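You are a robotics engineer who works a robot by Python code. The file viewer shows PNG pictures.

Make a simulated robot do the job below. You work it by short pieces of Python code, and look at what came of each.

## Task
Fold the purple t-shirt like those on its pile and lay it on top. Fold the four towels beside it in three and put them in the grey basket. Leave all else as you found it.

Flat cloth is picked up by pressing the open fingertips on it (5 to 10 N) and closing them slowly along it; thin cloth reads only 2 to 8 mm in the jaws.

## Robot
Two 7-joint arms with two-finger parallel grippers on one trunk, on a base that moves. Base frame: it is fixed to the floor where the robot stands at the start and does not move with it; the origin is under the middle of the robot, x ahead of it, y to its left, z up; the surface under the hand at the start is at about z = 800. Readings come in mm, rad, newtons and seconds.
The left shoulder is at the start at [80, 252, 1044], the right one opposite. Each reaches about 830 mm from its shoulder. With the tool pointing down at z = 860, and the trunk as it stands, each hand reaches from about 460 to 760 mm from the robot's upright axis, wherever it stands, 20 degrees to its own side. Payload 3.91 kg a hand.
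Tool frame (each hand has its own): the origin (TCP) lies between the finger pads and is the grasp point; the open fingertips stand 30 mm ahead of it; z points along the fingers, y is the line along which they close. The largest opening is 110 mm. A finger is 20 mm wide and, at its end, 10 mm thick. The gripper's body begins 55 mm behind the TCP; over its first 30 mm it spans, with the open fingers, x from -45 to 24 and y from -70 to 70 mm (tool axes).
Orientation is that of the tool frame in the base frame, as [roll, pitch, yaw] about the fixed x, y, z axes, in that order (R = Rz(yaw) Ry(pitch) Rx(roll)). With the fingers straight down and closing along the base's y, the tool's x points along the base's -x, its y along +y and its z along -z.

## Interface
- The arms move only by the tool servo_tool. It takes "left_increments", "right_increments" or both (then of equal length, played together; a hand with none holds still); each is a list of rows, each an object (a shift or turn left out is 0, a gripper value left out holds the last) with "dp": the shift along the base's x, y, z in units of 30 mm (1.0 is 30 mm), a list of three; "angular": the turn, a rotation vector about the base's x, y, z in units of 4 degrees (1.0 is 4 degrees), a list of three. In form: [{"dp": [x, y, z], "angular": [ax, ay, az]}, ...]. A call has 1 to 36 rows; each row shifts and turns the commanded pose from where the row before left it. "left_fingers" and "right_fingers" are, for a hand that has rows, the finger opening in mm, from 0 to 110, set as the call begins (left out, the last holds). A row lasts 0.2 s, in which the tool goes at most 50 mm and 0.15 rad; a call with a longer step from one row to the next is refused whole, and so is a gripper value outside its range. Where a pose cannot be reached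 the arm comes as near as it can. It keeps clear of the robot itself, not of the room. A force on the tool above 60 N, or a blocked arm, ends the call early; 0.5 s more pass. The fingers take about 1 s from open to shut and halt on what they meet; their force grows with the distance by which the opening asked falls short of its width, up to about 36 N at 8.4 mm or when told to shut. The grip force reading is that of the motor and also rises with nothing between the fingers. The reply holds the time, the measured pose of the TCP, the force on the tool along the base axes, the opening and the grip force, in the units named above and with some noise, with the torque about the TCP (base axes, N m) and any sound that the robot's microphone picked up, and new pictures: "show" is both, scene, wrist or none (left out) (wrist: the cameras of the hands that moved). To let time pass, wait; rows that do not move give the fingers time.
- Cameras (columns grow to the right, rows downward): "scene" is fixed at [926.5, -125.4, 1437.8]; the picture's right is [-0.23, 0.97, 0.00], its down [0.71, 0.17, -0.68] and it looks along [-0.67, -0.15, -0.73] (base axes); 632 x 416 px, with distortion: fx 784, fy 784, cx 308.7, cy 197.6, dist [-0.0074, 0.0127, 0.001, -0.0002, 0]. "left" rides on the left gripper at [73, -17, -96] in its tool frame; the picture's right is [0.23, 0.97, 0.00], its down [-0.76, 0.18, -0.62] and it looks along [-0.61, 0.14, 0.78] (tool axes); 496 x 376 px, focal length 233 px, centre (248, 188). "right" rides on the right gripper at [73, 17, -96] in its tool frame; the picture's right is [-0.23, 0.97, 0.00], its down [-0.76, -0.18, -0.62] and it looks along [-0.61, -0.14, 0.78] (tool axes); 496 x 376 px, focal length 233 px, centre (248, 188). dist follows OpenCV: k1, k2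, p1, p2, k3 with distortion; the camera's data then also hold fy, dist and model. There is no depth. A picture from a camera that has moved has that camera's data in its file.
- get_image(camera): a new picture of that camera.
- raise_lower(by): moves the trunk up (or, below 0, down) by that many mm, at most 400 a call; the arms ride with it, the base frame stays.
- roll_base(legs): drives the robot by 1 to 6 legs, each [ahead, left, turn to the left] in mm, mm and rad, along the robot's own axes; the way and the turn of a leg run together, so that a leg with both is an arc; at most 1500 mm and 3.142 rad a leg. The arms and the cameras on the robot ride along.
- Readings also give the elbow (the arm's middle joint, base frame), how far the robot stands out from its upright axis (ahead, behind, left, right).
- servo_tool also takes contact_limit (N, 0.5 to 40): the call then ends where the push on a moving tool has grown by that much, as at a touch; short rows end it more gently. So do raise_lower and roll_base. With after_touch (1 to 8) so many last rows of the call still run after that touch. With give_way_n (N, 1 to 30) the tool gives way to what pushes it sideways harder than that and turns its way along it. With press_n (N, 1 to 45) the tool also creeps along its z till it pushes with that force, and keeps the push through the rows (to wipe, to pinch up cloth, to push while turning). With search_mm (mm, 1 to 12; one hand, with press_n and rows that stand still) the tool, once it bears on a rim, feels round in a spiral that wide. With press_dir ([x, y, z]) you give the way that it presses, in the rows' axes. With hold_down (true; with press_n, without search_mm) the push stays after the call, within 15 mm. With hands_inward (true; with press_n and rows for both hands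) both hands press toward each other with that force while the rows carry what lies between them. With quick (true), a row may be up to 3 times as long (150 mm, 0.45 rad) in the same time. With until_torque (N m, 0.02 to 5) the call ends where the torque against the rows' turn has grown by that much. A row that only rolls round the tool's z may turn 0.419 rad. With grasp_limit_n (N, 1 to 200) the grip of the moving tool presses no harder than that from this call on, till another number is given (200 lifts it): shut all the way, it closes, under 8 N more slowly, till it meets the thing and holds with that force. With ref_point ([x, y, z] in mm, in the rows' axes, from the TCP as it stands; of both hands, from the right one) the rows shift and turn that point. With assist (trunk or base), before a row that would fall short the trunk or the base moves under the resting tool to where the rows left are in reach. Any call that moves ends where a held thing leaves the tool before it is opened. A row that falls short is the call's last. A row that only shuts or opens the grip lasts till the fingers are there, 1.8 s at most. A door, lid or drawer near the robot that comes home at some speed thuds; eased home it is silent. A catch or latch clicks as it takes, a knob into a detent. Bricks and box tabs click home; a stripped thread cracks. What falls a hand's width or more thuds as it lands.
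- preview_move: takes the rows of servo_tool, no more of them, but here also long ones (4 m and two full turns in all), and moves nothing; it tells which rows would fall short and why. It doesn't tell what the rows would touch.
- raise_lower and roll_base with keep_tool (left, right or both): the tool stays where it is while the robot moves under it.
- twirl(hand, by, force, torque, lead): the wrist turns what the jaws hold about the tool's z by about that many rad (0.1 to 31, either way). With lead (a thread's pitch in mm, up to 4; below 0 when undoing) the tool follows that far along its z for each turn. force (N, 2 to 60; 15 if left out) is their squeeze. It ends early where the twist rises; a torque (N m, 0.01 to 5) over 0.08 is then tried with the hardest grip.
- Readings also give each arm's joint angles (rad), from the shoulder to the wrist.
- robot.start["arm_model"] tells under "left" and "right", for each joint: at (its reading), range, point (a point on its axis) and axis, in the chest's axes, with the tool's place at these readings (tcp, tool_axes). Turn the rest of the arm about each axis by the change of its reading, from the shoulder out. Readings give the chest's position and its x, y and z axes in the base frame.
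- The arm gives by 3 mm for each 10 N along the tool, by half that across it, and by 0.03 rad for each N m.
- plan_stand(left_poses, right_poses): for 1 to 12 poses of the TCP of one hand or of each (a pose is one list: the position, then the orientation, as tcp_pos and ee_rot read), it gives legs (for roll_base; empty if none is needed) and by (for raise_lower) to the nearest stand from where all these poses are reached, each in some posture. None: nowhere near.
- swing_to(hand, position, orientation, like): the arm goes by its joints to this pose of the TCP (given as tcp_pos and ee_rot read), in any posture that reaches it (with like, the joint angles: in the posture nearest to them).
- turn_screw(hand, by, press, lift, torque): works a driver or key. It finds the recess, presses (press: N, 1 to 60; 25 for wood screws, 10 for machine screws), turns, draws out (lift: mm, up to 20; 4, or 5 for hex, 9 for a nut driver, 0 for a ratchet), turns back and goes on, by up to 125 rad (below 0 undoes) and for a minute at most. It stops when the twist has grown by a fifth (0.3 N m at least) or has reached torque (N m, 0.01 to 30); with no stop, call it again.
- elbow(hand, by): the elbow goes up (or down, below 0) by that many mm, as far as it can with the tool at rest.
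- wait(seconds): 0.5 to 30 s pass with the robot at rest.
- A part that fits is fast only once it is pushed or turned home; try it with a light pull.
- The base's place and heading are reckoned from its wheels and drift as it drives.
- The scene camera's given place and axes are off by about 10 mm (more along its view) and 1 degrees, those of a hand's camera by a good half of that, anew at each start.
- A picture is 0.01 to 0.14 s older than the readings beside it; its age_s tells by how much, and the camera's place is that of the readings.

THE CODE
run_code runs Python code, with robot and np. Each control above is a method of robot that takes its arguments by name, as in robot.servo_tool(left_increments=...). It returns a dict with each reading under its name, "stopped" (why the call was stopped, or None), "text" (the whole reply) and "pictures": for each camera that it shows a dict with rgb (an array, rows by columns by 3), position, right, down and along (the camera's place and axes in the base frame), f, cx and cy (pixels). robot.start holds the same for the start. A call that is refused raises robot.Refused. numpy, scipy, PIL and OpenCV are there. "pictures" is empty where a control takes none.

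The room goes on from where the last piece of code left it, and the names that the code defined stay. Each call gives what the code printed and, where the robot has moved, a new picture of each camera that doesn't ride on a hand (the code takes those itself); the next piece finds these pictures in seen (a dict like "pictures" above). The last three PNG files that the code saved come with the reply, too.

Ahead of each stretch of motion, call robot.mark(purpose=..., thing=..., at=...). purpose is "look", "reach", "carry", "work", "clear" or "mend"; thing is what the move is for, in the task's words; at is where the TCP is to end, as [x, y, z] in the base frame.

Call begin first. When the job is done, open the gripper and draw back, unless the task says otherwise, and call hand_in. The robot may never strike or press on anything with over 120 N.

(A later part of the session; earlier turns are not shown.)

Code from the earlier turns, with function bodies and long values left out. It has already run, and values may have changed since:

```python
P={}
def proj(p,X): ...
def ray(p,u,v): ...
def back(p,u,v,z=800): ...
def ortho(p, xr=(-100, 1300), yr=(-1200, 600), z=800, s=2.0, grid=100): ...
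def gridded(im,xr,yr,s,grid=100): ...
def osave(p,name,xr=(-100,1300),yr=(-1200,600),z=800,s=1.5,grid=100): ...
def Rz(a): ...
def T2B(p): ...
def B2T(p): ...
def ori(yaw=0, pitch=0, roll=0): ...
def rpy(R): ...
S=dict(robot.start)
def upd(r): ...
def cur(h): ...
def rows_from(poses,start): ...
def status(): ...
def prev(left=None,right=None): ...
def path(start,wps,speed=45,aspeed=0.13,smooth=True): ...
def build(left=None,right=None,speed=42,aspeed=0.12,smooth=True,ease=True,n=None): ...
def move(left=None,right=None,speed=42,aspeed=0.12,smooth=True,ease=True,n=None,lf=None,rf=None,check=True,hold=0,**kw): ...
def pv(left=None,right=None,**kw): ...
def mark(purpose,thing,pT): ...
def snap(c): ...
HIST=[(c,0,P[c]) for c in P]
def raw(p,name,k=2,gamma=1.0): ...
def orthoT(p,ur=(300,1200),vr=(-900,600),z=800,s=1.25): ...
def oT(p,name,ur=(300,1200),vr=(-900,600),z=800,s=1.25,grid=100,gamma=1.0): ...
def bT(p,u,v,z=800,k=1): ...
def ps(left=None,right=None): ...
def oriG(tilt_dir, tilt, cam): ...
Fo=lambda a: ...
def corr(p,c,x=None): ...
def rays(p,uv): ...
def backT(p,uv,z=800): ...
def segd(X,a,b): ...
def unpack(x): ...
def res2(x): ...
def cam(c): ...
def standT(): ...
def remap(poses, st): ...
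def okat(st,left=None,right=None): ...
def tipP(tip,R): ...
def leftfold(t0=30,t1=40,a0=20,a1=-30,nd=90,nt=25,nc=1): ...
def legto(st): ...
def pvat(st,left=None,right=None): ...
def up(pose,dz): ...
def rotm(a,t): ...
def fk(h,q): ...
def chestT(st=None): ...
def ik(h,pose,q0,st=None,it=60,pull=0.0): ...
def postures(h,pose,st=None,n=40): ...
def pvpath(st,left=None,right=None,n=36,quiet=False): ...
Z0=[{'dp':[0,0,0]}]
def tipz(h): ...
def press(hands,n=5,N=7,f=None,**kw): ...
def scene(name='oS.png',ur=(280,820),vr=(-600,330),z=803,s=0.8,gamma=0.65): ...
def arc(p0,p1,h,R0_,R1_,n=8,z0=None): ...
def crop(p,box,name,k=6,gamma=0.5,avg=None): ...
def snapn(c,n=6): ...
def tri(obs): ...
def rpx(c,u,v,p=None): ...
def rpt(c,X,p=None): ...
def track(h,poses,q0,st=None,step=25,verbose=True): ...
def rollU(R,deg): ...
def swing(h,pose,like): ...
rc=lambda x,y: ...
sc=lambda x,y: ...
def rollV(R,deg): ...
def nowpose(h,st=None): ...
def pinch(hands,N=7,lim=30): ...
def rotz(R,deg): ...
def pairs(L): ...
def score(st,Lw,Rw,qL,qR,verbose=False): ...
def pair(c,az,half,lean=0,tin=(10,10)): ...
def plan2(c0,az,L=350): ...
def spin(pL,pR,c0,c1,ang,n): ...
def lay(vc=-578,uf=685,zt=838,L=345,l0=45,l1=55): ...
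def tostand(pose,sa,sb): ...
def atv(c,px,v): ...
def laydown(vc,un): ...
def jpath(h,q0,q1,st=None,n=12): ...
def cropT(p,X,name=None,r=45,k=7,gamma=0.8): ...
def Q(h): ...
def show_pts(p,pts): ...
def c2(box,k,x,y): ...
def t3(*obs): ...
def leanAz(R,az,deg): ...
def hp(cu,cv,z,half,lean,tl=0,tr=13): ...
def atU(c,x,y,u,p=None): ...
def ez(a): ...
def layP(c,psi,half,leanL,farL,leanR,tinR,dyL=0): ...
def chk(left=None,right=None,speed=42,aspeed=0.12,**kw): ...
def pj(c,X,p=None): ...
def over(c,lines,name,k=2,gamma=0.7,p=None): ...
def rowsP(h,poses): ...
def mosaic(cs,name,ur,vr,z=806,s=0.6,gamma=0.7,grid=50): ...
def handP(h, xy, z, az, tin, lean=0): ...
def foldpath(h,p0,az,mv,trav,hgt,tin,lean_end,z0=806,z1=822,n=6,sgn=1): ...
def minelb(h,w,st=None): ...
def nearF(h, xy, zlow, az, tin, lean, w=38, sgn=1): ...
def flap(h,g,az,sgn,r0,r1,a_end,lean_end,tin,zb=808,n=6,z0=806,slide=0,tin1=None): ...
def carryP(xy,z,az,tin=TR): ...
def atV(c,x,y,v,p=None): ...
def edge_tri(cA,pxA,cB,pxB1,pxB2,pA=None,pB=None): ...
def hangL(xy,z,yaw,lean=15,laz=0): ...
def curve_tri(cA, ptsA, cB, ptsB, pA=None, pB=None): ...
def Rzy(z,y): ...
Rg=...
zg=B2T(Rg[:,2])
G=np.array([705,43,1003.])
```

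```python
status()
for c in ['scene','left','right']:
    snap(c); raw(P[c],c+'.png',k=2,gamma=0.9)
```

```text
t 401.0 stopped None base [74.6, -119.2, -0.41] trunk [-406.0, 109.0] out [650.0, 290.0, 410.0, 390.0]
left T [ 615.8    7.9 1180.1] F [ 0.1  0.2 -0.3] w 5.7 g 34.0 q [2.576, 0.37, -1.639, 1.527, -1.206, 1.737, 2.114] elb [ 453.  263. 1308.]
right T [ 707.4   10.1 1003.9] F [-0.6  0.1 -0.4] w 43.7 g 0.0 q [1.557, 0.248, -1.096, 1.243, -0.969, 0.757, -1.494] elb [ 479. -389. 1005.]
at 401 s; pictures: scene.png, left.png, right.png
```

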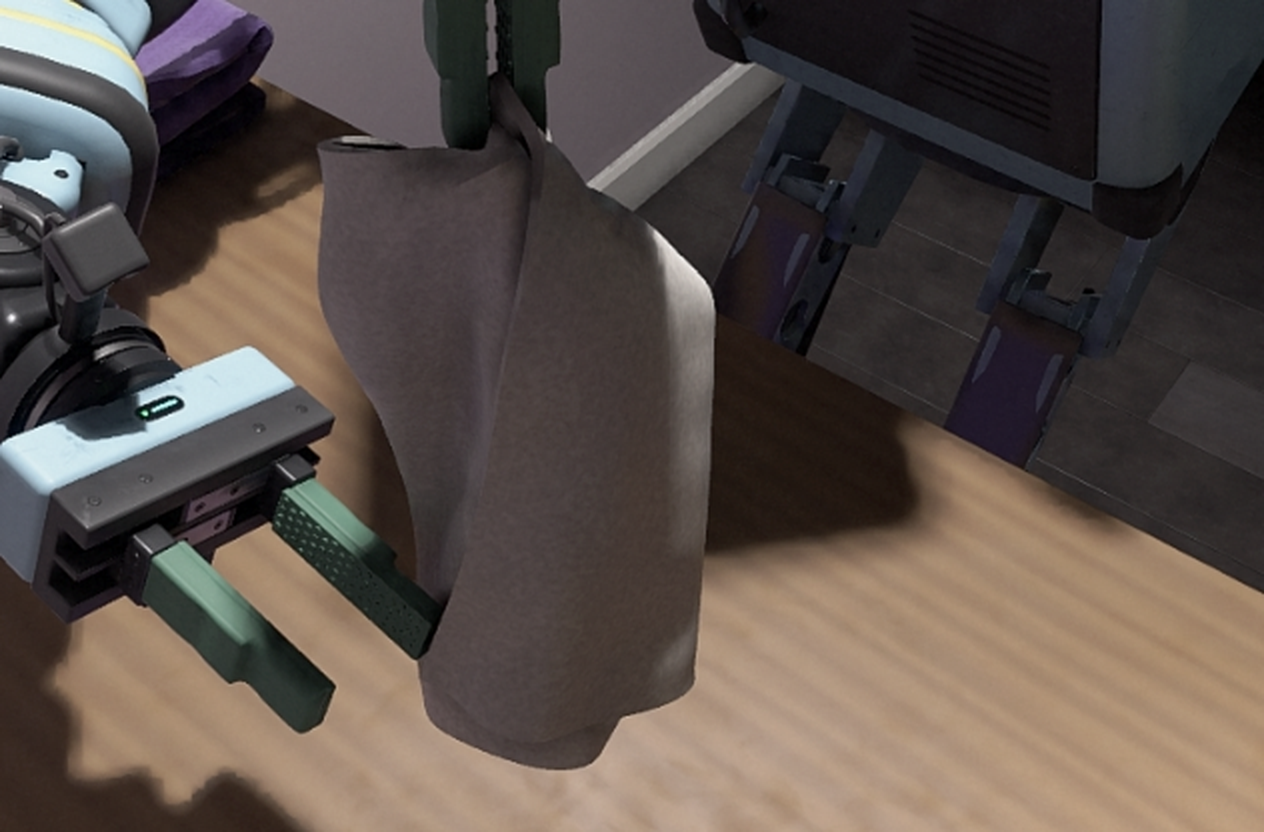

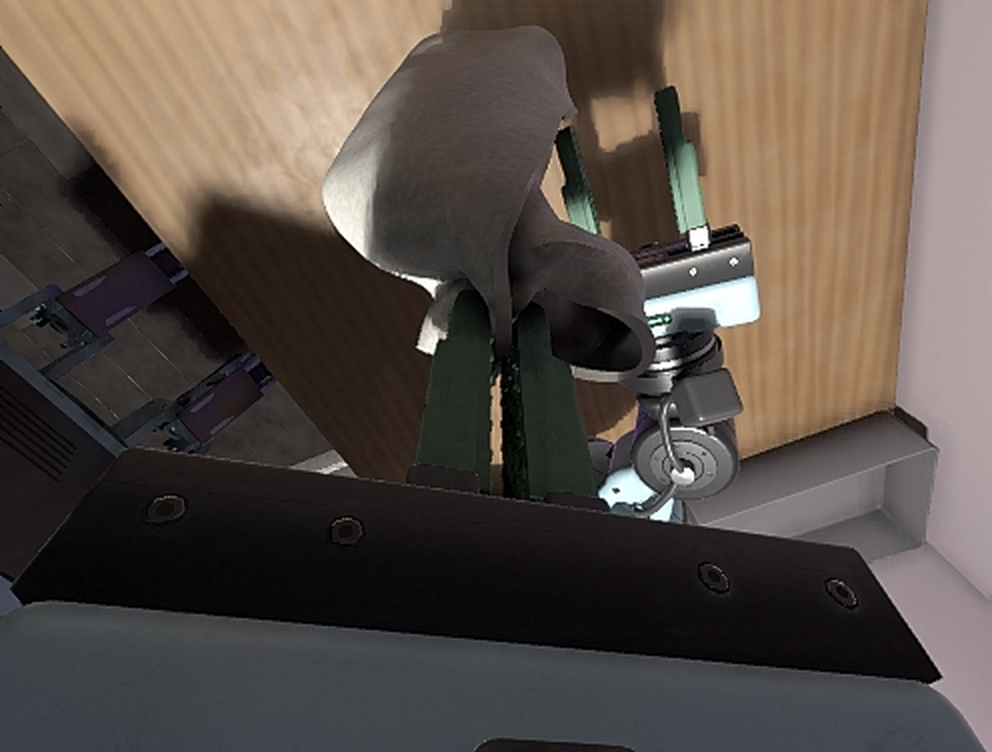

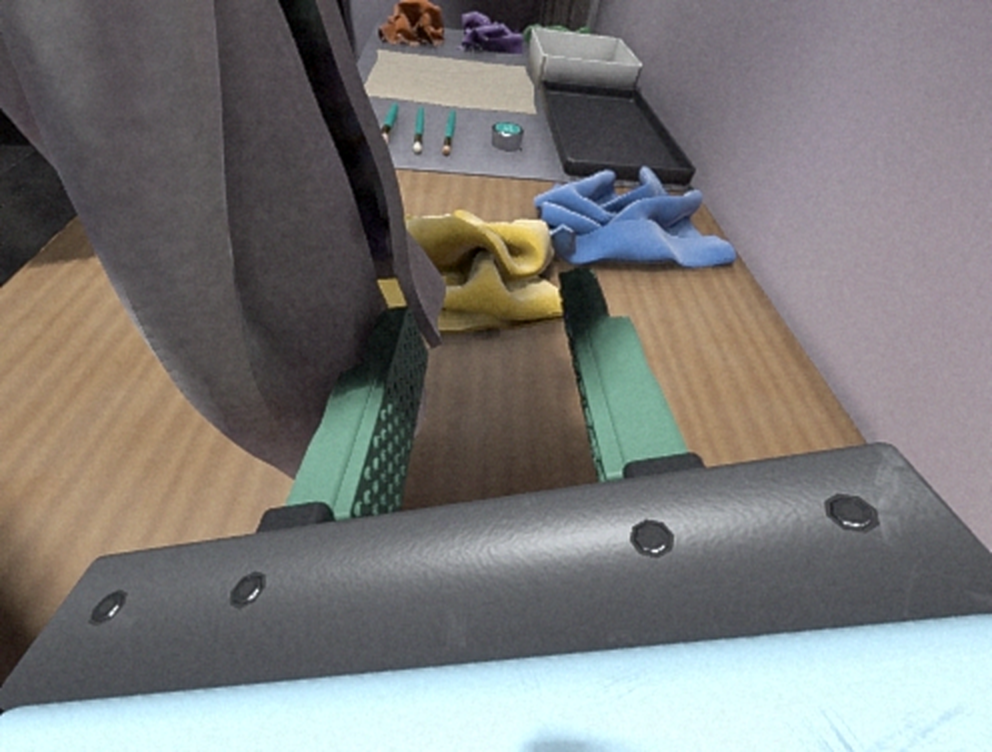

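```python
print(G,zg)
mark('mend','white towel',[705,-10,1006])
pR=tipP(np.array(G)-np.array(zg)*50+[-6,0,0],Rg)
r=move(right=[pR],speed=14,hold=6)
upd(robot.wait(seconds=1.5)); status()
for c in ['scene','left','right']:
    snap(c); raw(P[c],c+'.png',k=2,gamma=0.8)
```

```text
[ 705.   43. 1003.] [ 0.04018325  0.98448967 -0.17077882]
t 405.1 stopped None base [74.6, -119.2, -0.41] trunk [-406.0, 109.0] out [640.0, 290.0, 410.0, 440.0]
left T [ 615.9    8.  1180.1] F [ 0.1  0.3 -0.3] w 5.7 g 33.6 q [2.578, 0.37, -1.639, 1.525, -1.206, 1.738, 2.112] elb [ 453.  263. 1307.]
right T [ 694.9  -35.7 1016.8] F [-0.6  0.3 -0.4] w 43.7 g 0.1 q [1.562, 0.394, -1.103, 1.396, -0.939, 0.754, -1.442] elb [ 469. -436. 1011.]
at 405 s; pictures: scene, scene.png, left.png, right.png
```

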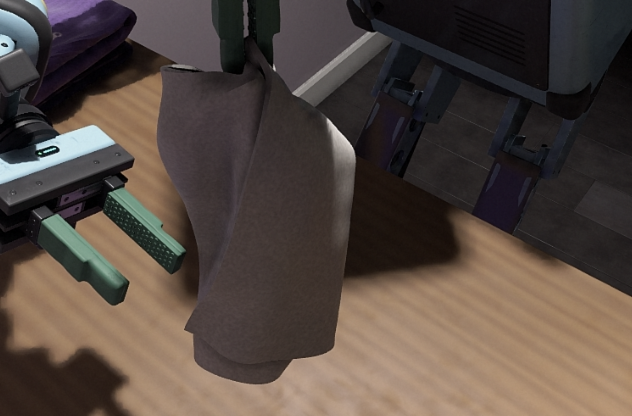

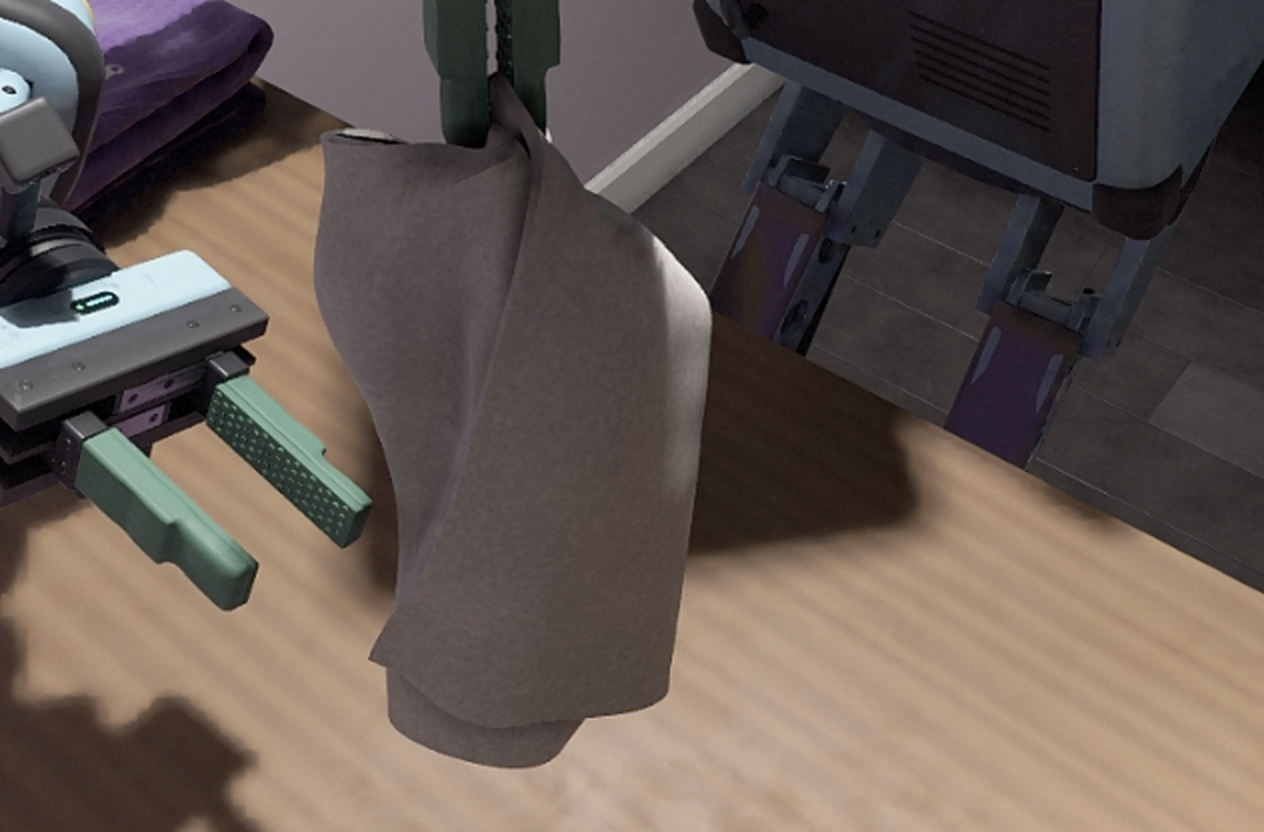

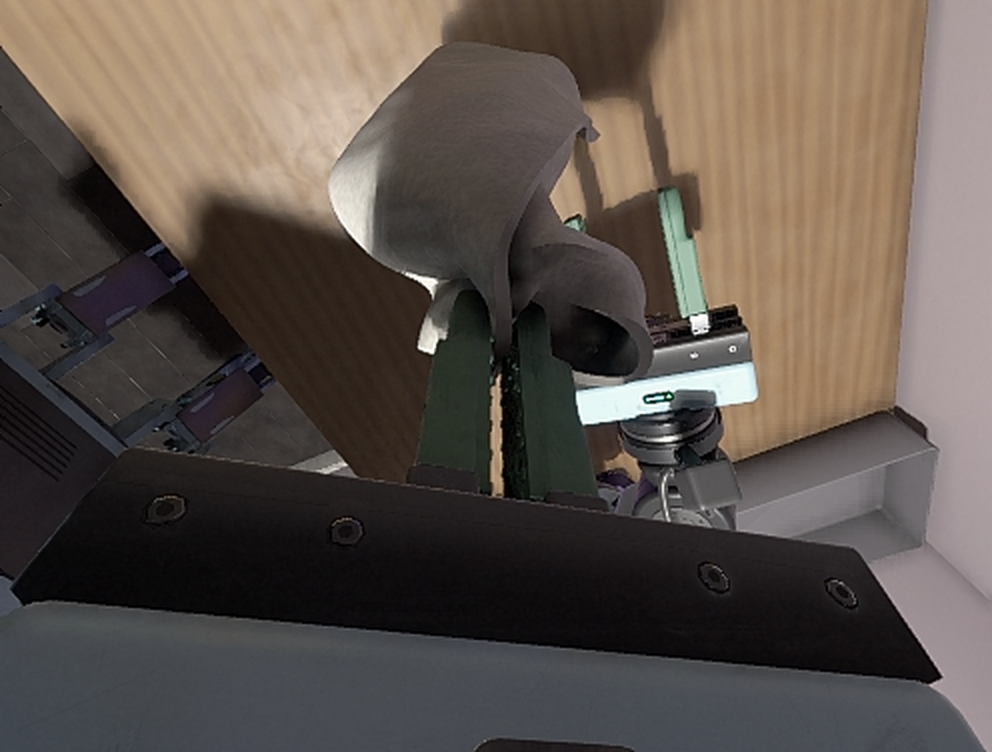

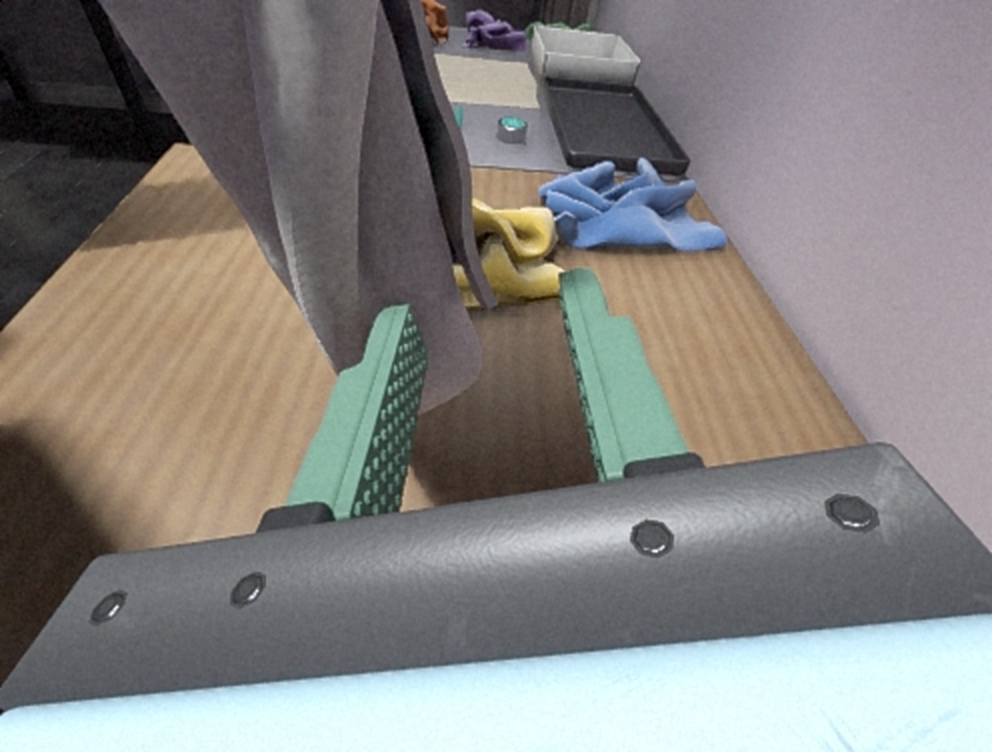

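```python
print(tri([rpx('scene',370/2,658/2),rpx('left',597/2,137/2),rpx('right',490/2,306/2)]))
print(tri([rpx('left',597/2,137/2),rpx('right',490/2,306/2)]))
print(tri([rpx('scene',370/2,658/2),rpx('right',490/2,306/2)]))
crop(P['right'],(170,20,310,220),'a.png',k=5,gamma=0.6,avg=None)
crop(P['left'],(230,10,350,130),'b.png',k=8,gamma=0.6)
```

```text
(array([702.6,  19.2, 993.2]), [2.1, 0.8, 2.6])
(array([701.5,  19.7, 993.9]), [1.6, 1.6])
(array([702.2,  18.8, 993.1]), [2.3, 2.3])
at 405 s; pictures: a.png, b.png
```

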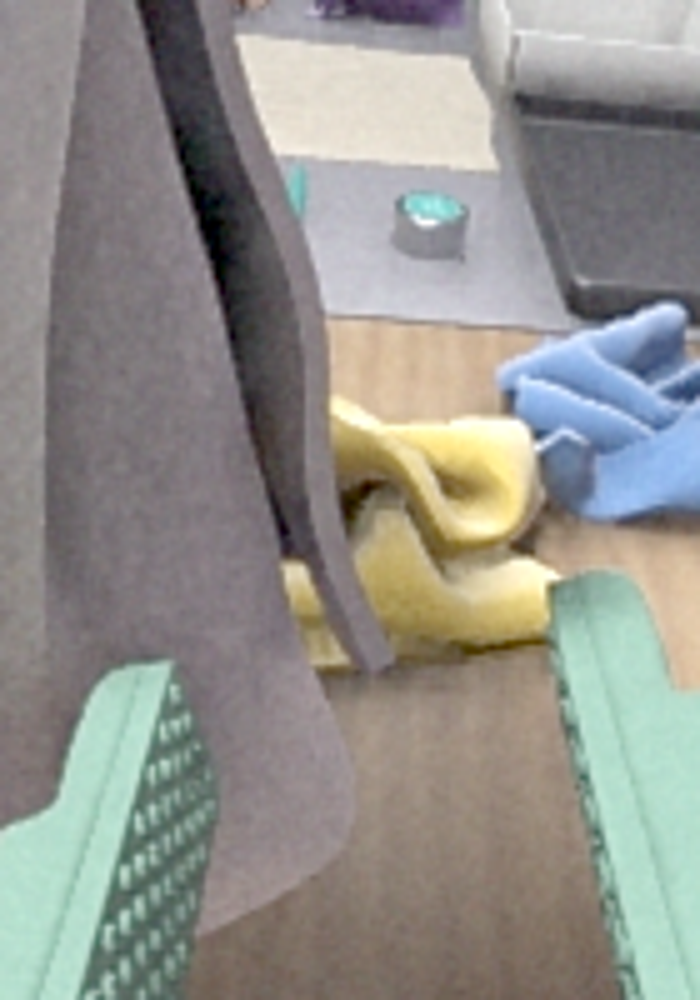

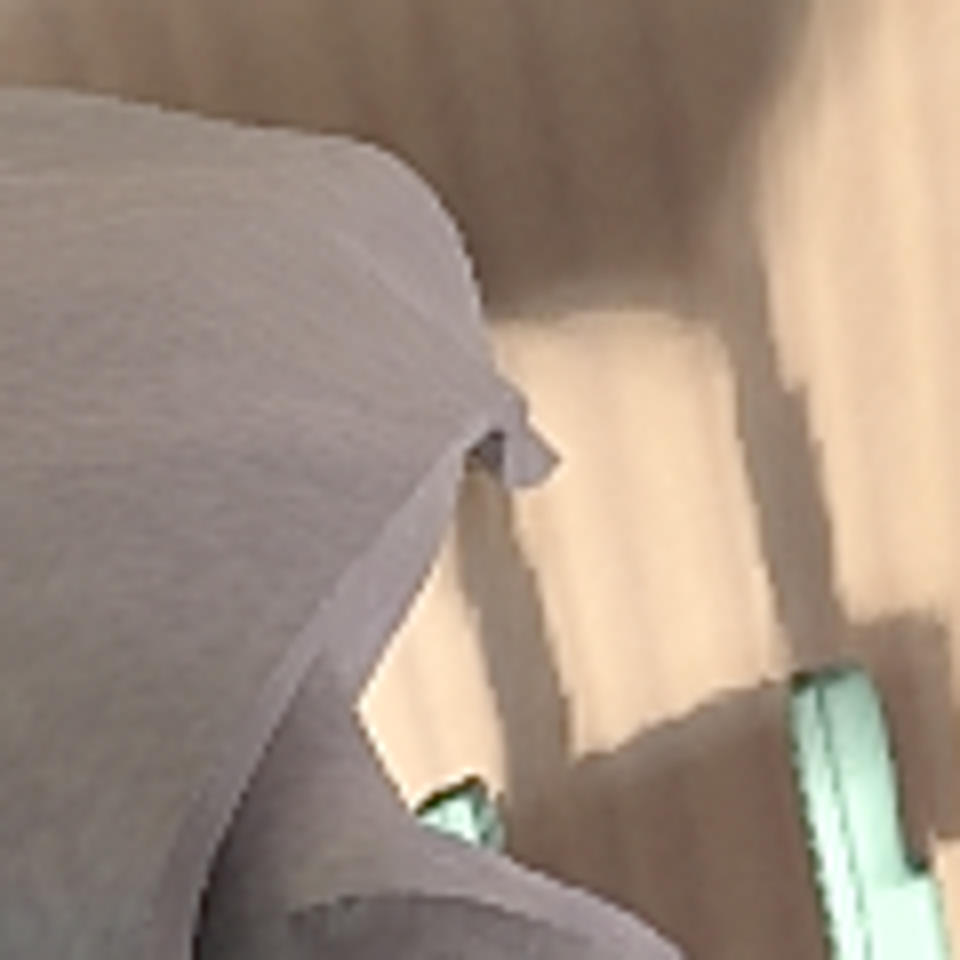

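```python
A=[(170+x/5,20+y/5) for x,y in [(378,665),(340,590),(318,510),(315,380),(300,260),(245,130),(215,20)]]
Bp=[(x/2,y/2) for x,y in [(366,664),(370,658),(398,605),(430,540),(455,480),(480,400),(505,300),(525,200)]]
for o_ in curve_tri('right',A,'scene',Bp): print(o_)
for x,y in [(310,660),(280,560),(235,330),(185,170),(350,780)]:
    print([atV('right',170+x/5,20+y/5,v) for v in (20,40,60)])
# bottom edge from scene/left
Bs=[(x/2,y/2) for x,y in [(370,658),(405,680),(440,712),(490,727),(560,722),(620,712),(665,695)]]
Bl=[(230+x/8,10+y/8) for x,y in [(540,470),(520,400),(480,320),(450,220),(380,145),(200,112),(0,88)]]
for o_ in curve_tri('scene',Bs,'left',Bl): print(o_)
print(tipz('right'), B2T(Rg[:,0]),B2T(Rg[:,1]),B2T(Rg[:,2]))
```

```text
(array([700.4,  17.9, 995. ]), 0.1, 49)
(array([ 694. ,   20.3, 1006.3]), 0.1, 70)
(array([ 690.3,   23.2, 1017.1]), 0.1, 86)
(array([ 688.9,   28.8, 1032.8]), 0.1, 100)
(array([ 686.2,   32.9, 1046.1]), 0.1, 115)
(array([ 679.4,   34.7, 1059.2]), 0.1, 140)
(array([ 675.9,   36.7, 1069.1]), 0.1, 156)
[array([690.,  20., 993.]), array([691.,  40., 977.]), array([691.,  60., 960.])]
[array([ 685.,   20., 1011.]), array([685.,  40., 997.]), array([685.,  60., 983.])]
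[array([ 679.,   20., 1043.]), array([ 678.,   40., 1033.]), array([ 677.,   60., 1024.])]
[array([ 674.,   20., 1060.]), array([ 672.,   40., 1052.]), array([ 670.,   60., 1045.])]
[array([698.,  20., 968.]), array([700.,  40., 948.]), array([701.,  60., 927.])]
(array([703.3,  18.4, 991. ]), 1.1, 0)
(array([702.2,  31.5, 989.3]), 0.1, 48)
(array([701.6,  45.8, 982.6]), 0.0, 97)
(array([696. ,  62.7, 982.8]), 0.1, 151)
(array([676.5,  76.5, 974.2]), 0.1, 195)
(array([657.2,  87.2, 966.2]), 0.1, 228)
(array([647.5,  94.1, 971.8]), 4.3, 239)
[ 696.00535273   -6.17035493 1011.54614285] [-0.32022508  0.17459027  0.93111446] [0.94648888 0.01727246 0.32227389] [ 0.04018325  0.98448967 -0.17077882]
at 405 s; pictures: none, as the robot has not moved
```

```python
for x,y in [(372,410),(392,470),(398,540),(397,595),(388,690),(392,725),(450,760),(520,768),(580,725)]:
    print((x,y),[bT(P['scene'],x/2,y/2,z).round(0)[:2] for z in (1030,1000,960,920)])
print()
for x,y in [(460,290),(480,350),(470,390),(420,412),(335,370),(290,290),(240,200),(300,300),(362,250),(385,100)]:
    print((x,y),[atV('right',x/2,y/2,v) for v in (-20,10,40)])
print(len(HIST),[(i,h[0],h[1]) for i,h in enumerate(HIST)][-30:])
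```

```text
(372, 410) [array([651., -38.]), array([633., -60.]), array([608., -88.]), array([ 584., -117.])]
(392, 470) [array([667., -14.]), array([650., -33.]), array([627., -60.]), array([605., -86.])]
(398, 540) [array([689.,   8.]), array([673., -10.]), array([652., -34.]), array([632., -58.])]
(397, 595) [array([705.,  23.]), array([691.,   6.]), array([672., -17.]), array([653., -40.])]
(388, 690) [array([733.,  44.]), array([721.,  29.]), array([704.,   8.]), array([688., -12.])]
(392, 725) [array([741.,  53.]), array([730.,  39.]), array([714.,  19.]), array([699.,  -1.])]
(450, 760) [array([740.,  75.]), array([728.,  62.]), array([713.,  44.]), array([697.,  27.])]
(520, 768) [array([730.,  93.]), array([717.,  81.]), array([701.,  65.]), array([684.,  49.])]
(580, 725) [array([708.,  98.]), array([694.,  87.]), array([675.,  72.]), array([656.,  56.])]

(460, 290) [array([ 688.,  -20., 1031.]), array([ 688.,   10., 1008.]), array([689.,  40., 984.])]
(480, 350) [array([ 695.,  -20., 1010.]), array([697.,  10., 979.]), array([700.,  40., 949.])]
(470, 390) [array([693., -20., 991.]), array([695.,  10., 955.]), array([697.,  40., 919.])]
(420, 412) [array([677., -20., 979.]), array([673.,  10., 938.]), array([670.,  40., 898.])]
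(335, 370) [array([652., -20., 998.]), array([641.,  10., 964.]), array([629.,  40., 930.])]
(290, 290) [array([ 645.,  -20., 1028.]), array([ 632.,   10., 1003.]), array([619.,  40., 979.])]
(240, 200) [array([ 640.,  -20., 1052.]), array([ 625.,   10., 1035.]), array([ 611.,   40., 1017.])]
(300, 300) [array([ 647.,  -20., 1025.]), array([634.,  10., 999.]), array([622.,  40., 974.])]
(362, 250) [array([ 665.,  -20., 1042.]), array([ 658.,   10., 1021.]), array([ 650.,   40., 1000.])]
(385, 100) [array([ 673.,  -20., 1074.]), array([ 668.,   10., 1064.]), array([ 663.,   40., 1054.])]
52 [(22, 'right', 31.7), (23, 'scene', 35.9), (24, 'left', 35.9), (25, 'right', 35.9), (26, 'scene', 39.4), (27, 'left', 39.4), (28, 'right', 39.4), (29, 'right', 43.5), (30, 'scene', 49.8), (31, 'scene', 53.9), (32, 'scene', 71.7), (33, 'scene', 77.1), (34, 'scene', 78.9), (35, 'scene', 82.3), (36, 'scene', 95.2), (37, 'scene', 114.0), (38, 'scene', 119.6), (39, 'scene', 144.5), (40, 'scene', 250.0), (41, 'scene', 250.0), (42, 'scene', 254.4), (43, 'scene', 264.6), (44, 'scene', 264.6), (45, 'scene', 264.6), (46, 'scene', 401.0), (47, 'left', 401.0), (48, 'right', 401.0), (49, 'scene', 405.1), (50, 'left', 405.1), (51, 'right', 405.1)]
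at 405 s; pictures: none, as the robot has not moved
```

```python
p,R=nowpose('right'); X,Y,Z=[B2T(R[:,i]) for i in range(3)]
w=S['right_width']
pts={'in_top':p+Z*30-Y*w/2+X*10,'in_bot':p+Z*30-Y*w/2-X*10,'out_top':p+Z*30+Y*w/2+X*10,'out_bot':p+Z*30+Y*w/2-X*10}
for k,v in pts.items(): print(k,v.round(1),[np.round(np.array(pj(c,v))*2) for c in ('right','scene','left')])
print(tri([rpx('scene',361/2,512/2),rpx('right',408/2,306/2)]), tri([rpx('scene',345/2,547/2),rpx('right',428/2,352/2)]))
print(tri([rpx('scene',243/2,553/2),rpx('right',560/2,275/2)]))
```

```text
in_top [ 672.1   -4.8 1013.9] [array([406., 302.]), array([379., 525.]), array([567., 208.])]
in_bot [678.5  -8.4 995.2] [array([427., 354.]), array([364., 565.]), array([571., 202.])]
out_top [ 713.5   -3.9 1027.9] [array([548., 271.]), array([288., 580.]), array([645., 180.])]
out_bot [ 719.9   -7.5 1009.2] [array([558., 327.]), array([274., 621.]), array([645., 176.])]
(array([ 673.6,  -11.2, 1017.6]), [0.1, 0.1]) (array([ 679.8,  -14.7, 1002.2]), [0.5, 0.5])
(array([ 715.9,  -17.4, 1035.4]), [2.1, 2.1])
at 405 s; pictures: none, as the robot has not moved
```

```python
for nm,(x,y) in dict(f0=(362,668),f1=(325,595),f2=(303,510),f3=(302,380),b0=(312,660),b1=(282,560),b2=(255,430),b3=(345,750)).items():
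    o_,d=rpx('right',170+x/5,20+y/5)
    print(nm,[(o_+d*(v-o_[1])/d[1]).round(1) for v in (15,25,32)])
```

```text
f0 [array([697.8,  15. , 996.7]), array([698.6,  25. , 988.2]), array([699.1,  32. , 982.3])]
f1 [array([ 691.7,   15. , 1009.2]), array([ 692. ,   25. , 1001.7]), array([692.2,  32. , 996.5])]
f2 [array([ 688.1,   15. , 1022.4]), array([ 688.1,   25. , 1015.9]), array([ 688.2,   32. , 1011.3])]
f3 [array([ 687.2,   15. , 1039.8]), array([ 687.2,   25. , 1034.6]), array([ 687.2,   32. , 1031. ])]
b0 [array([690.4,  15. , 997.6]), array([690.7,  25. , 989.2]), array([690.8,  32. , 983.4])]
b1 [array([ 685.6,   15. , 1014.5]), array([ 685.5,   25. , 1007.4]), array([ 685.4,   32. , 1002.4])]
b2 [array([ 681.8,   15. , 1033. ]), array([ 681.4,   25. , 1027.3]), array([ 681.1,   32. , 1023.3])]
b3 [array([696.5,  15. , 979.9]), array([697.1,  25. , 970.1]), array([697.6,  32. , 963.3])]
at 405 s; pictures: none, as the robot has not moved
```

```python
mark('reach','white towel',[714,22,1000])
r=move(right=[tipP([712,-3,1005],Rg),tipP([718,10,1001],Rg)],speed=12,hold=3)
status(); print(tipz('right'))
snap('right'); crop(P['right'],(170,60,320,240),'a.png',k=5,gamma=0.6)
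snap('left'); crop(P['left'],(230,10,350,130),'b.png',k=6,gamma=0.6)
```

```text
t 406.6 stopped None base [74.6, -119.2, -0.41] trunk [-406.0, 109.0] out [660.0, 290.0, 410.0, 410.0]
left T [ 615.9    8.  1180.1] F [ 0.   0.2 -0.4] w 5.7 g 33.3 q [2.578, 0.37, -1.639, 1.525, -1.206, 1.738, 2.112] elb [ 453.  263. 1307.]
right T [ 717.   -19.5 1006.6] F [-0.7  0.  -0.5] w 43.7 g 0.2 q [1.564, 0.305, -1.086, 1.25, -0.93, 0.791, -1.517] elb [ 476. -408. 1008.]
[ 718.32300366    9.99952701 1001.52033745]
at 407 s; pictures: scene, a.png, b.png
```

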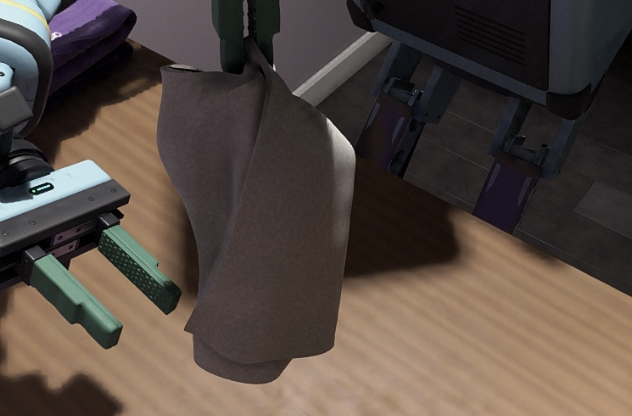

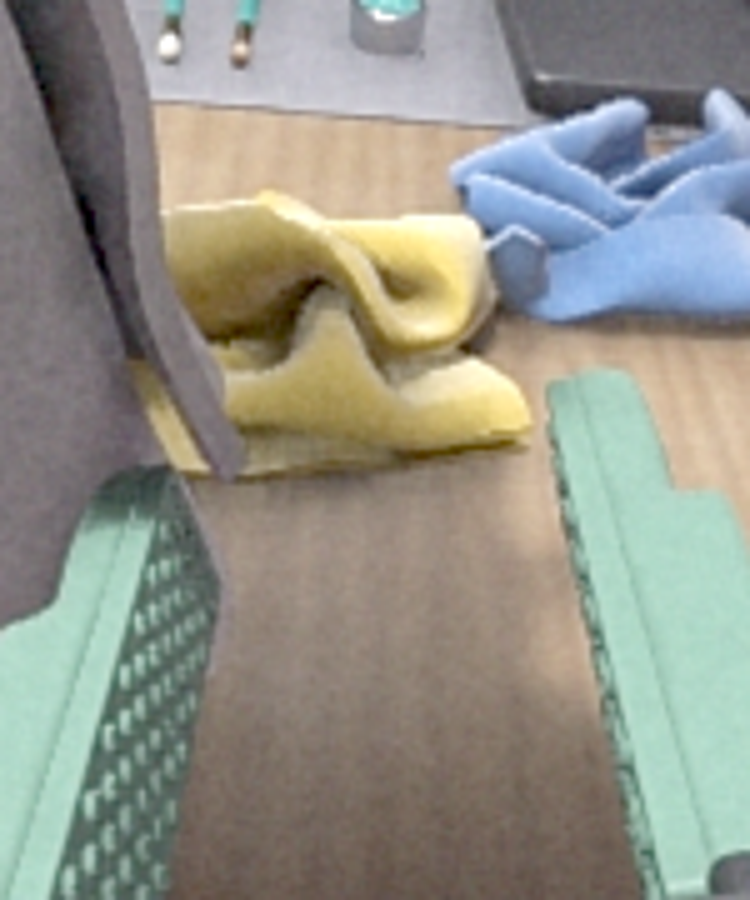

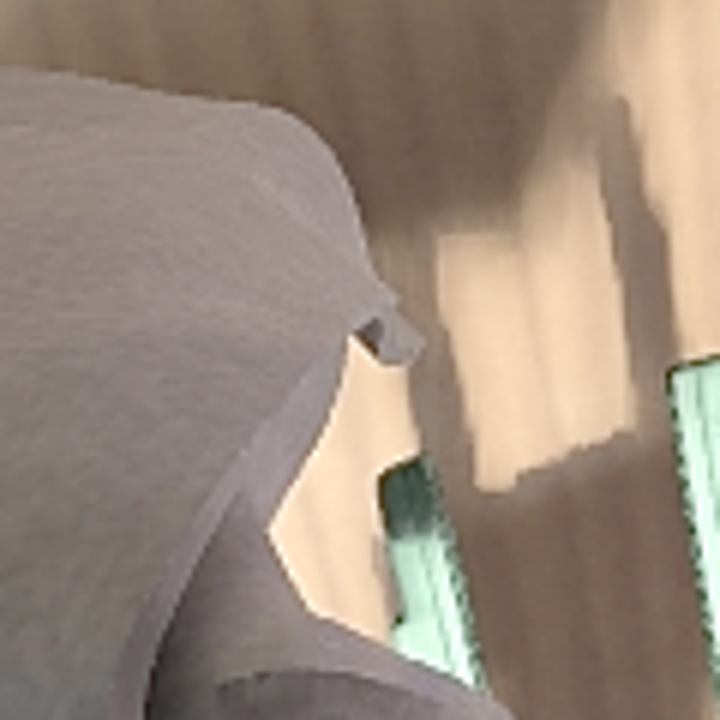

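```python
pold=[h[2] for h in HIST if h[0]=='right'][-2]
print(tri([rpx('right',170+378/5,20+668/5,pold),rpx('right',170+232/5,60+478/5)]))
r=move(right=[tipP([714.5,25,998],Rg),tipP([715,54,994],Rg)],speed=24,ease=False,hold=1)
status(); print(tipz('right'))
snap('right'); crop(P['right'],(170,60,320,240),'a.png',k=5,gamma=0.6)
snap('left'); crop(P['left'],(230,0,350,120),'b.png',k=6,gamma=0.6)
```

```text
(array([700.3,  54.2, 962.2]), [0.7, 0.7])
t 407.6 stopped None base [74.6, -119.2, -0.41] trunk [-406.0, 109.0] out [660.0, 290.0, 410.0, 370.0]
left T [ 615.8    7.6 1180.1] F [ 0.1  0.  -0.3] w 5.7 g 32.9 q [2.578, 0.37, -1.639, 1.525, -1.206, 1.738, 2.114] elb [ 453.  263. 1307.]
right T [713.9  24.6 999.4] F [-0.5 -0.  -0.2] w 43.7 g 0.0 q [1.576, 0.199, -1.112, 1.175, -0.958, 0.759, -1.515] elb [ 483. -372. 1008.]
[714.98287694  54.12547743 994.15575795]
at 408 s; pictures: scene, a.png, b.png
```

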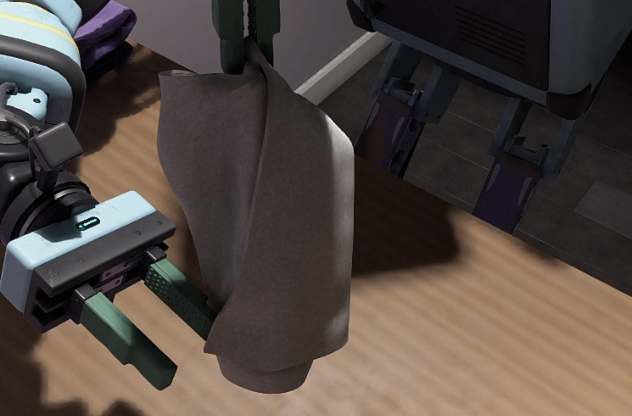

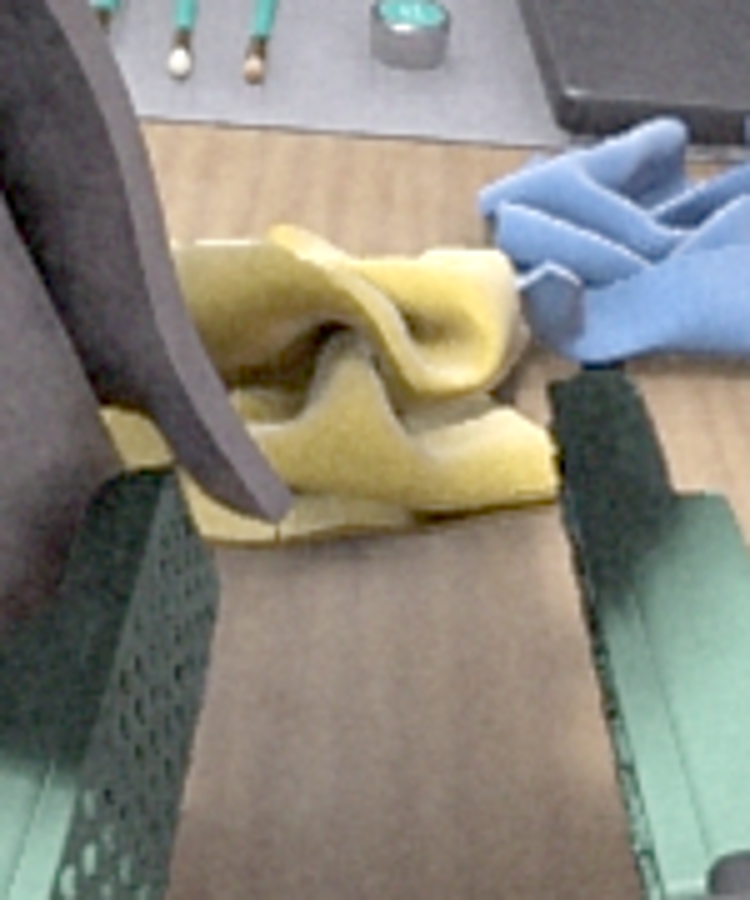

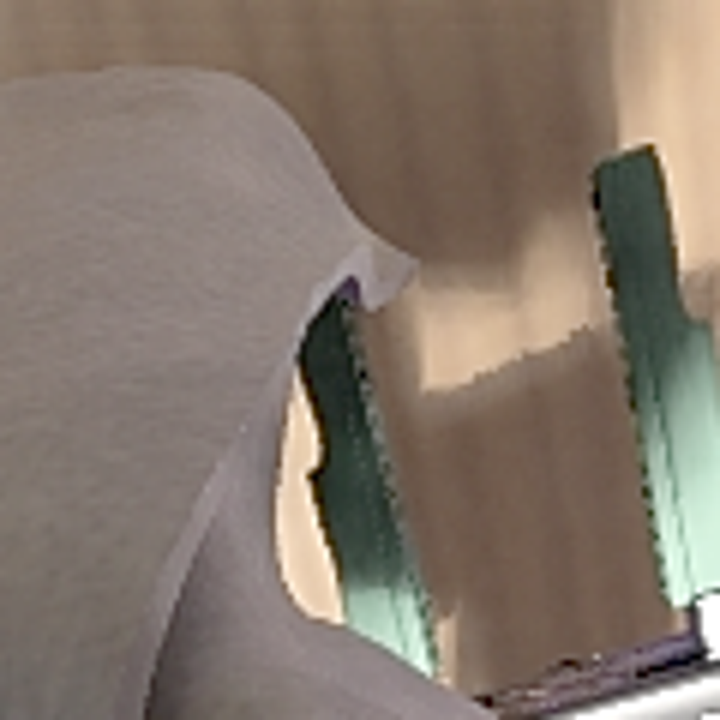

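```python
for c in ['scene','left','right']: snap(c)
crop(P['right'],(150,40,320,240),'a.png',k=5,gamma=0.5)
crop(P['left'],(230,0,350,120),'b.png',k=6,gamma=0.6)
crop(P['scene'],(130,240,330,410),'c.png',k=5,gamma=0.6)
print(tri([rpx('right',170+285/5,60+515/5),rpx('scene',204,352)]),tri([rpx('right',170+285/5,60+515/5),rpx('left',230+400/6,280/6)]))
```

```text
(array([708.7,  42.9, 997.3]), [3.0, 3.0]) (array([705.7,  42.1, 999.4]), [0.2, 0.2])
at 409 s; pictures: a.png, b.png, c.png
```

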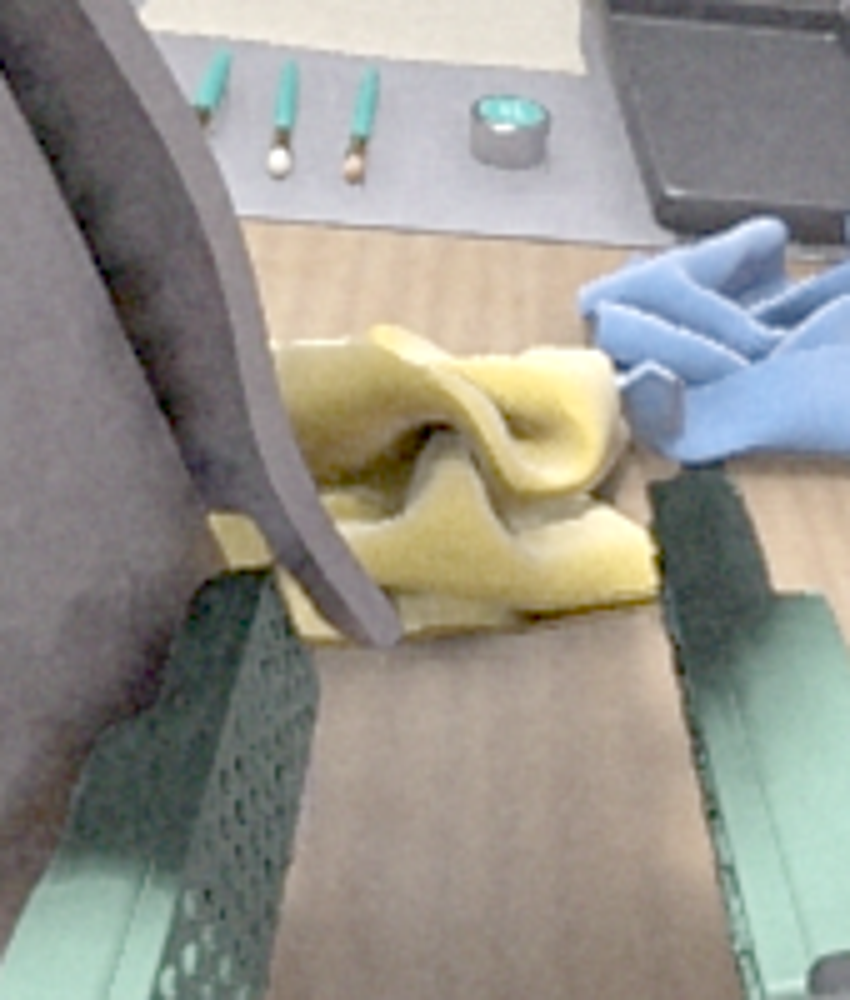

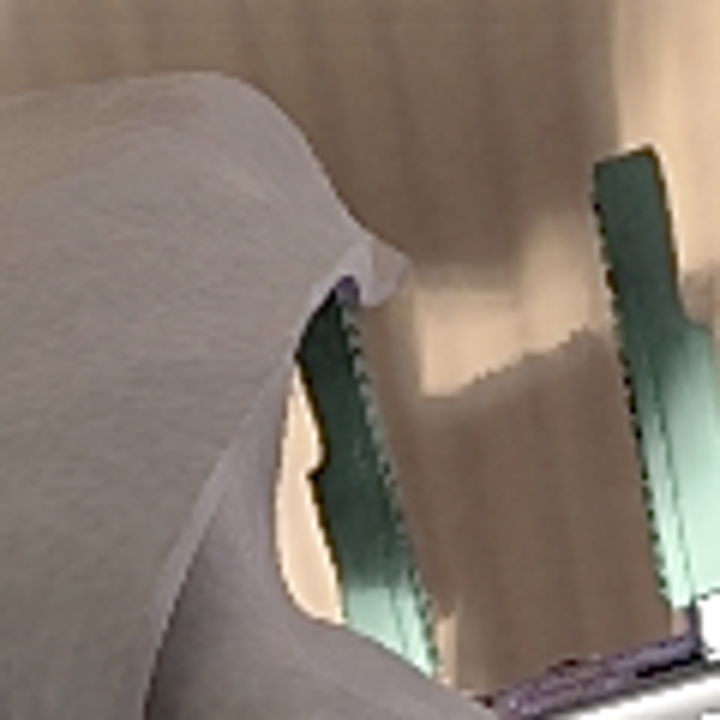

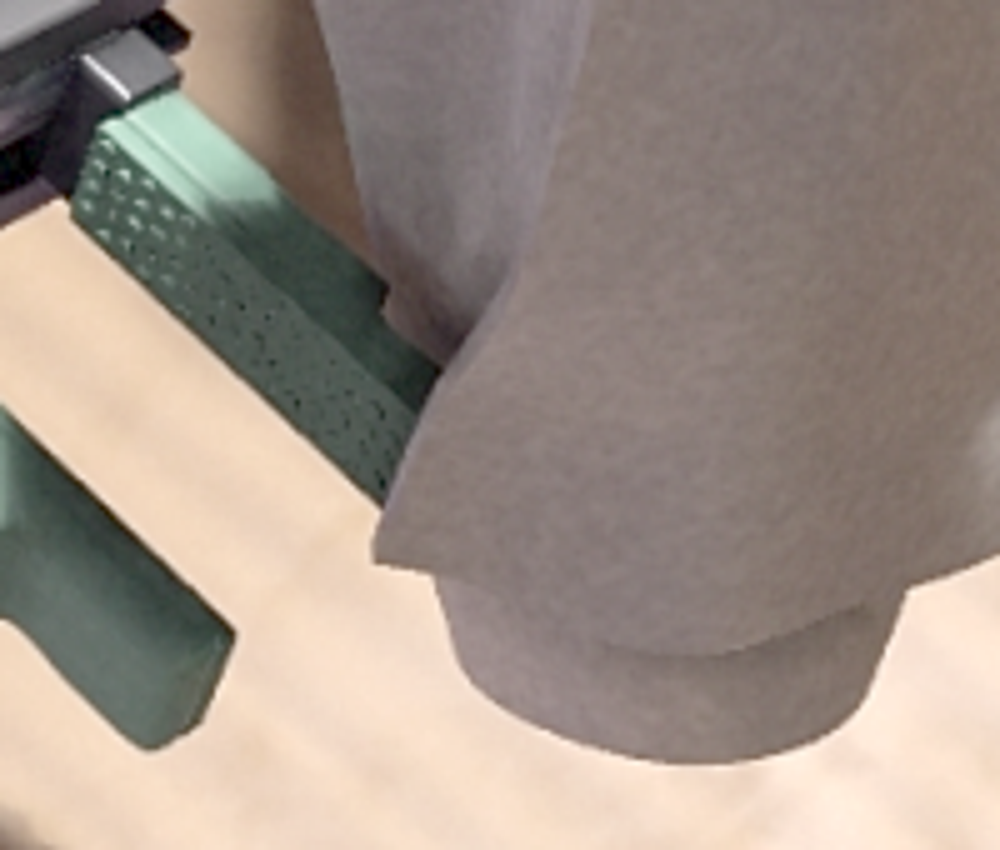

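```python
r=move(right=[tipP([721,56,997],Rg),tipP([722,66,997],Rg)],speed=10,ease=False,hold=1)
for c in ['scene','right']: snap(c)
crop(P['right'],(150,40,320,240),'a.png',k=5,gamma=0.5)
crop(P['scene'],(130,240,330,410),'c.png',k=5,gamma=0.6); print(tipz('right'))
```

```text
[721.75314039  66.16231945 996.76107566]
at 410 s; pictures: scene, a.png, c.png
```

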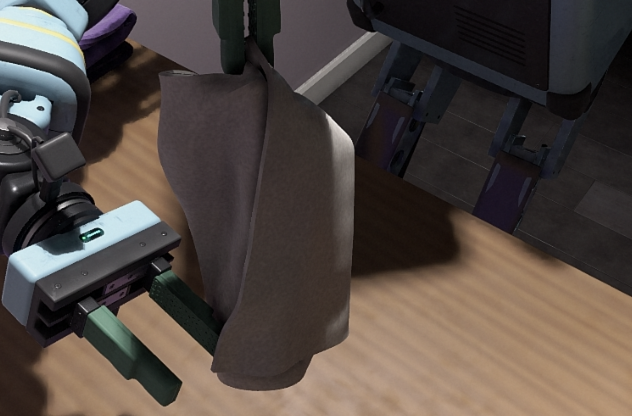

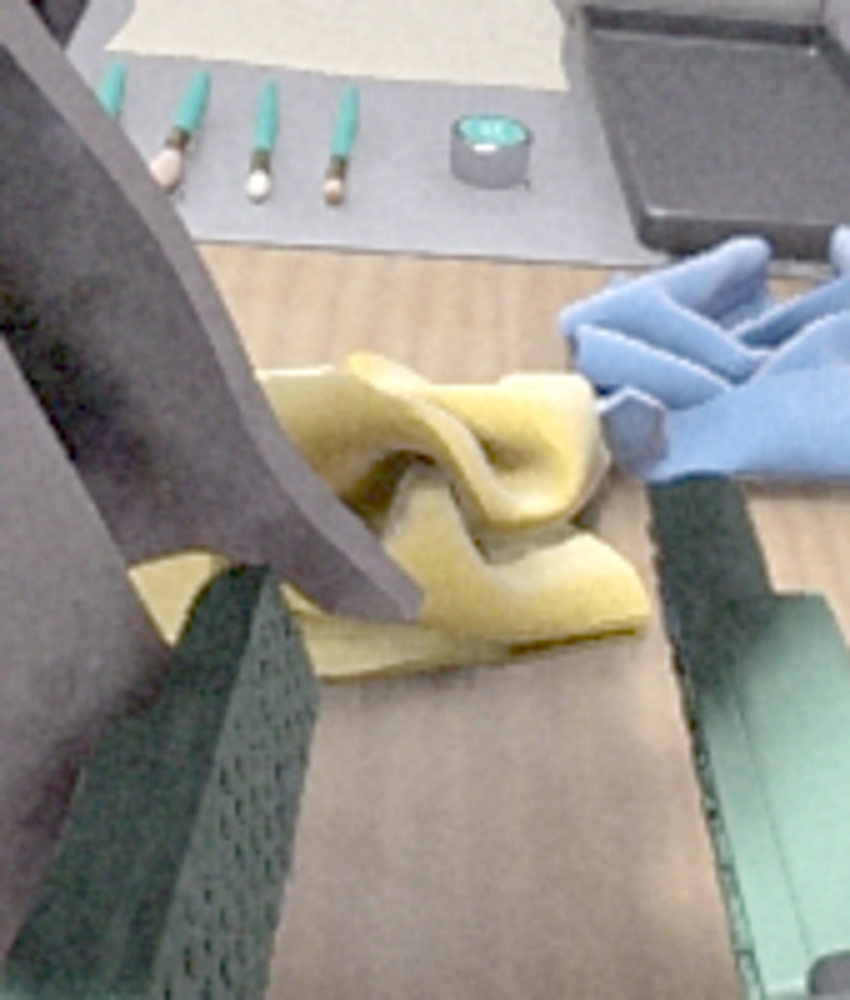

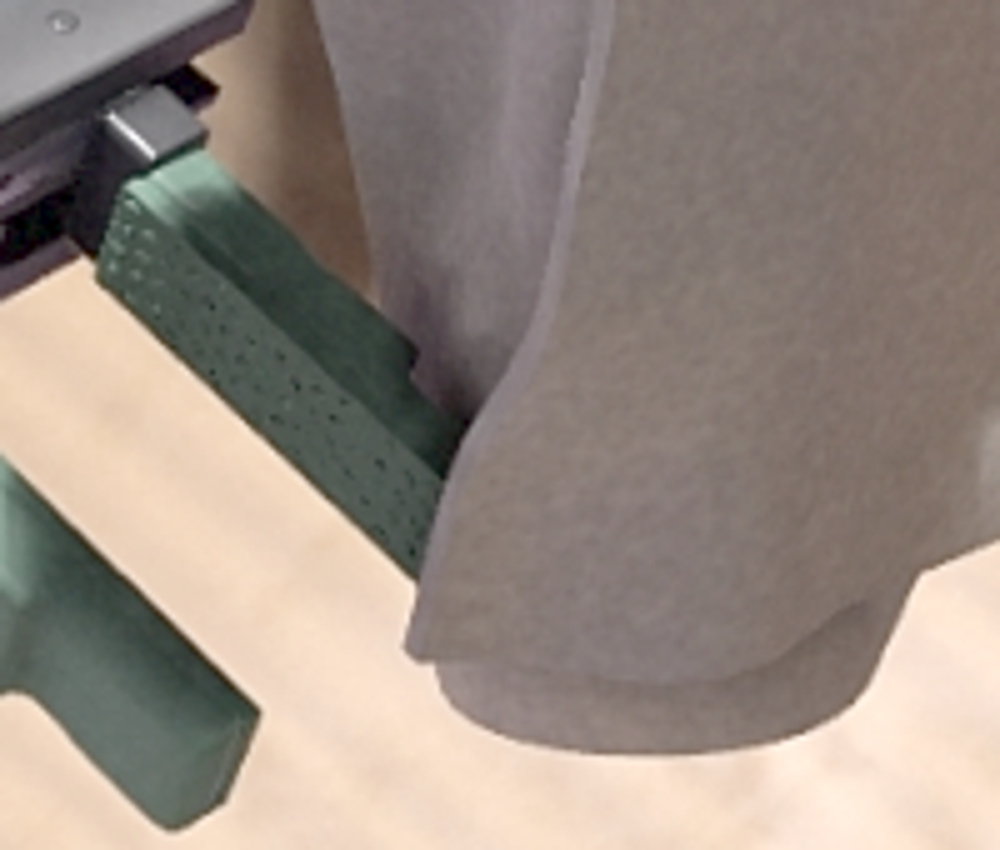

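```python
snap('left'); crop(P['left'],(230,0,350,120),'b.png',k=6,gamma=0.6)
c,_=tri([rpx('right',234,161),rpx('scene',212,371)]); print(c,_)
p,R=nowpose('right'); X,Y,Z=[B2T(R[:,i]) for i in range(3)]
print('scene tip of outer finger', tri([rpx('right',150+652/5,40+482/5),rpx('scene',130+260/5,240+712/5)]), p+Z*30+Y*23.5+X*10)
piv=p+Z*30-Y*22
def aboutIn(dyaw,w,adv=0):
    R2=rotz(R,dyaw); return tipP(piv+B2T(R2[:,1])*w/2+B2T(R2[:,2])*adv,R2)
for d in (15,25,35): 
    print(d); chk(right=[aboutIn(d,44)])
```

```text
[ 718.3   57.5 1000.2] [1.7, 1.7]
scene tip of outer finger (array([ 742.3,   57.5, 1019.1]), [1.9, 1.9]) [ 740.93723972   68.17306409 1013.49957138]
15
25
35
at 412 s; pictures: scene, b.png
```

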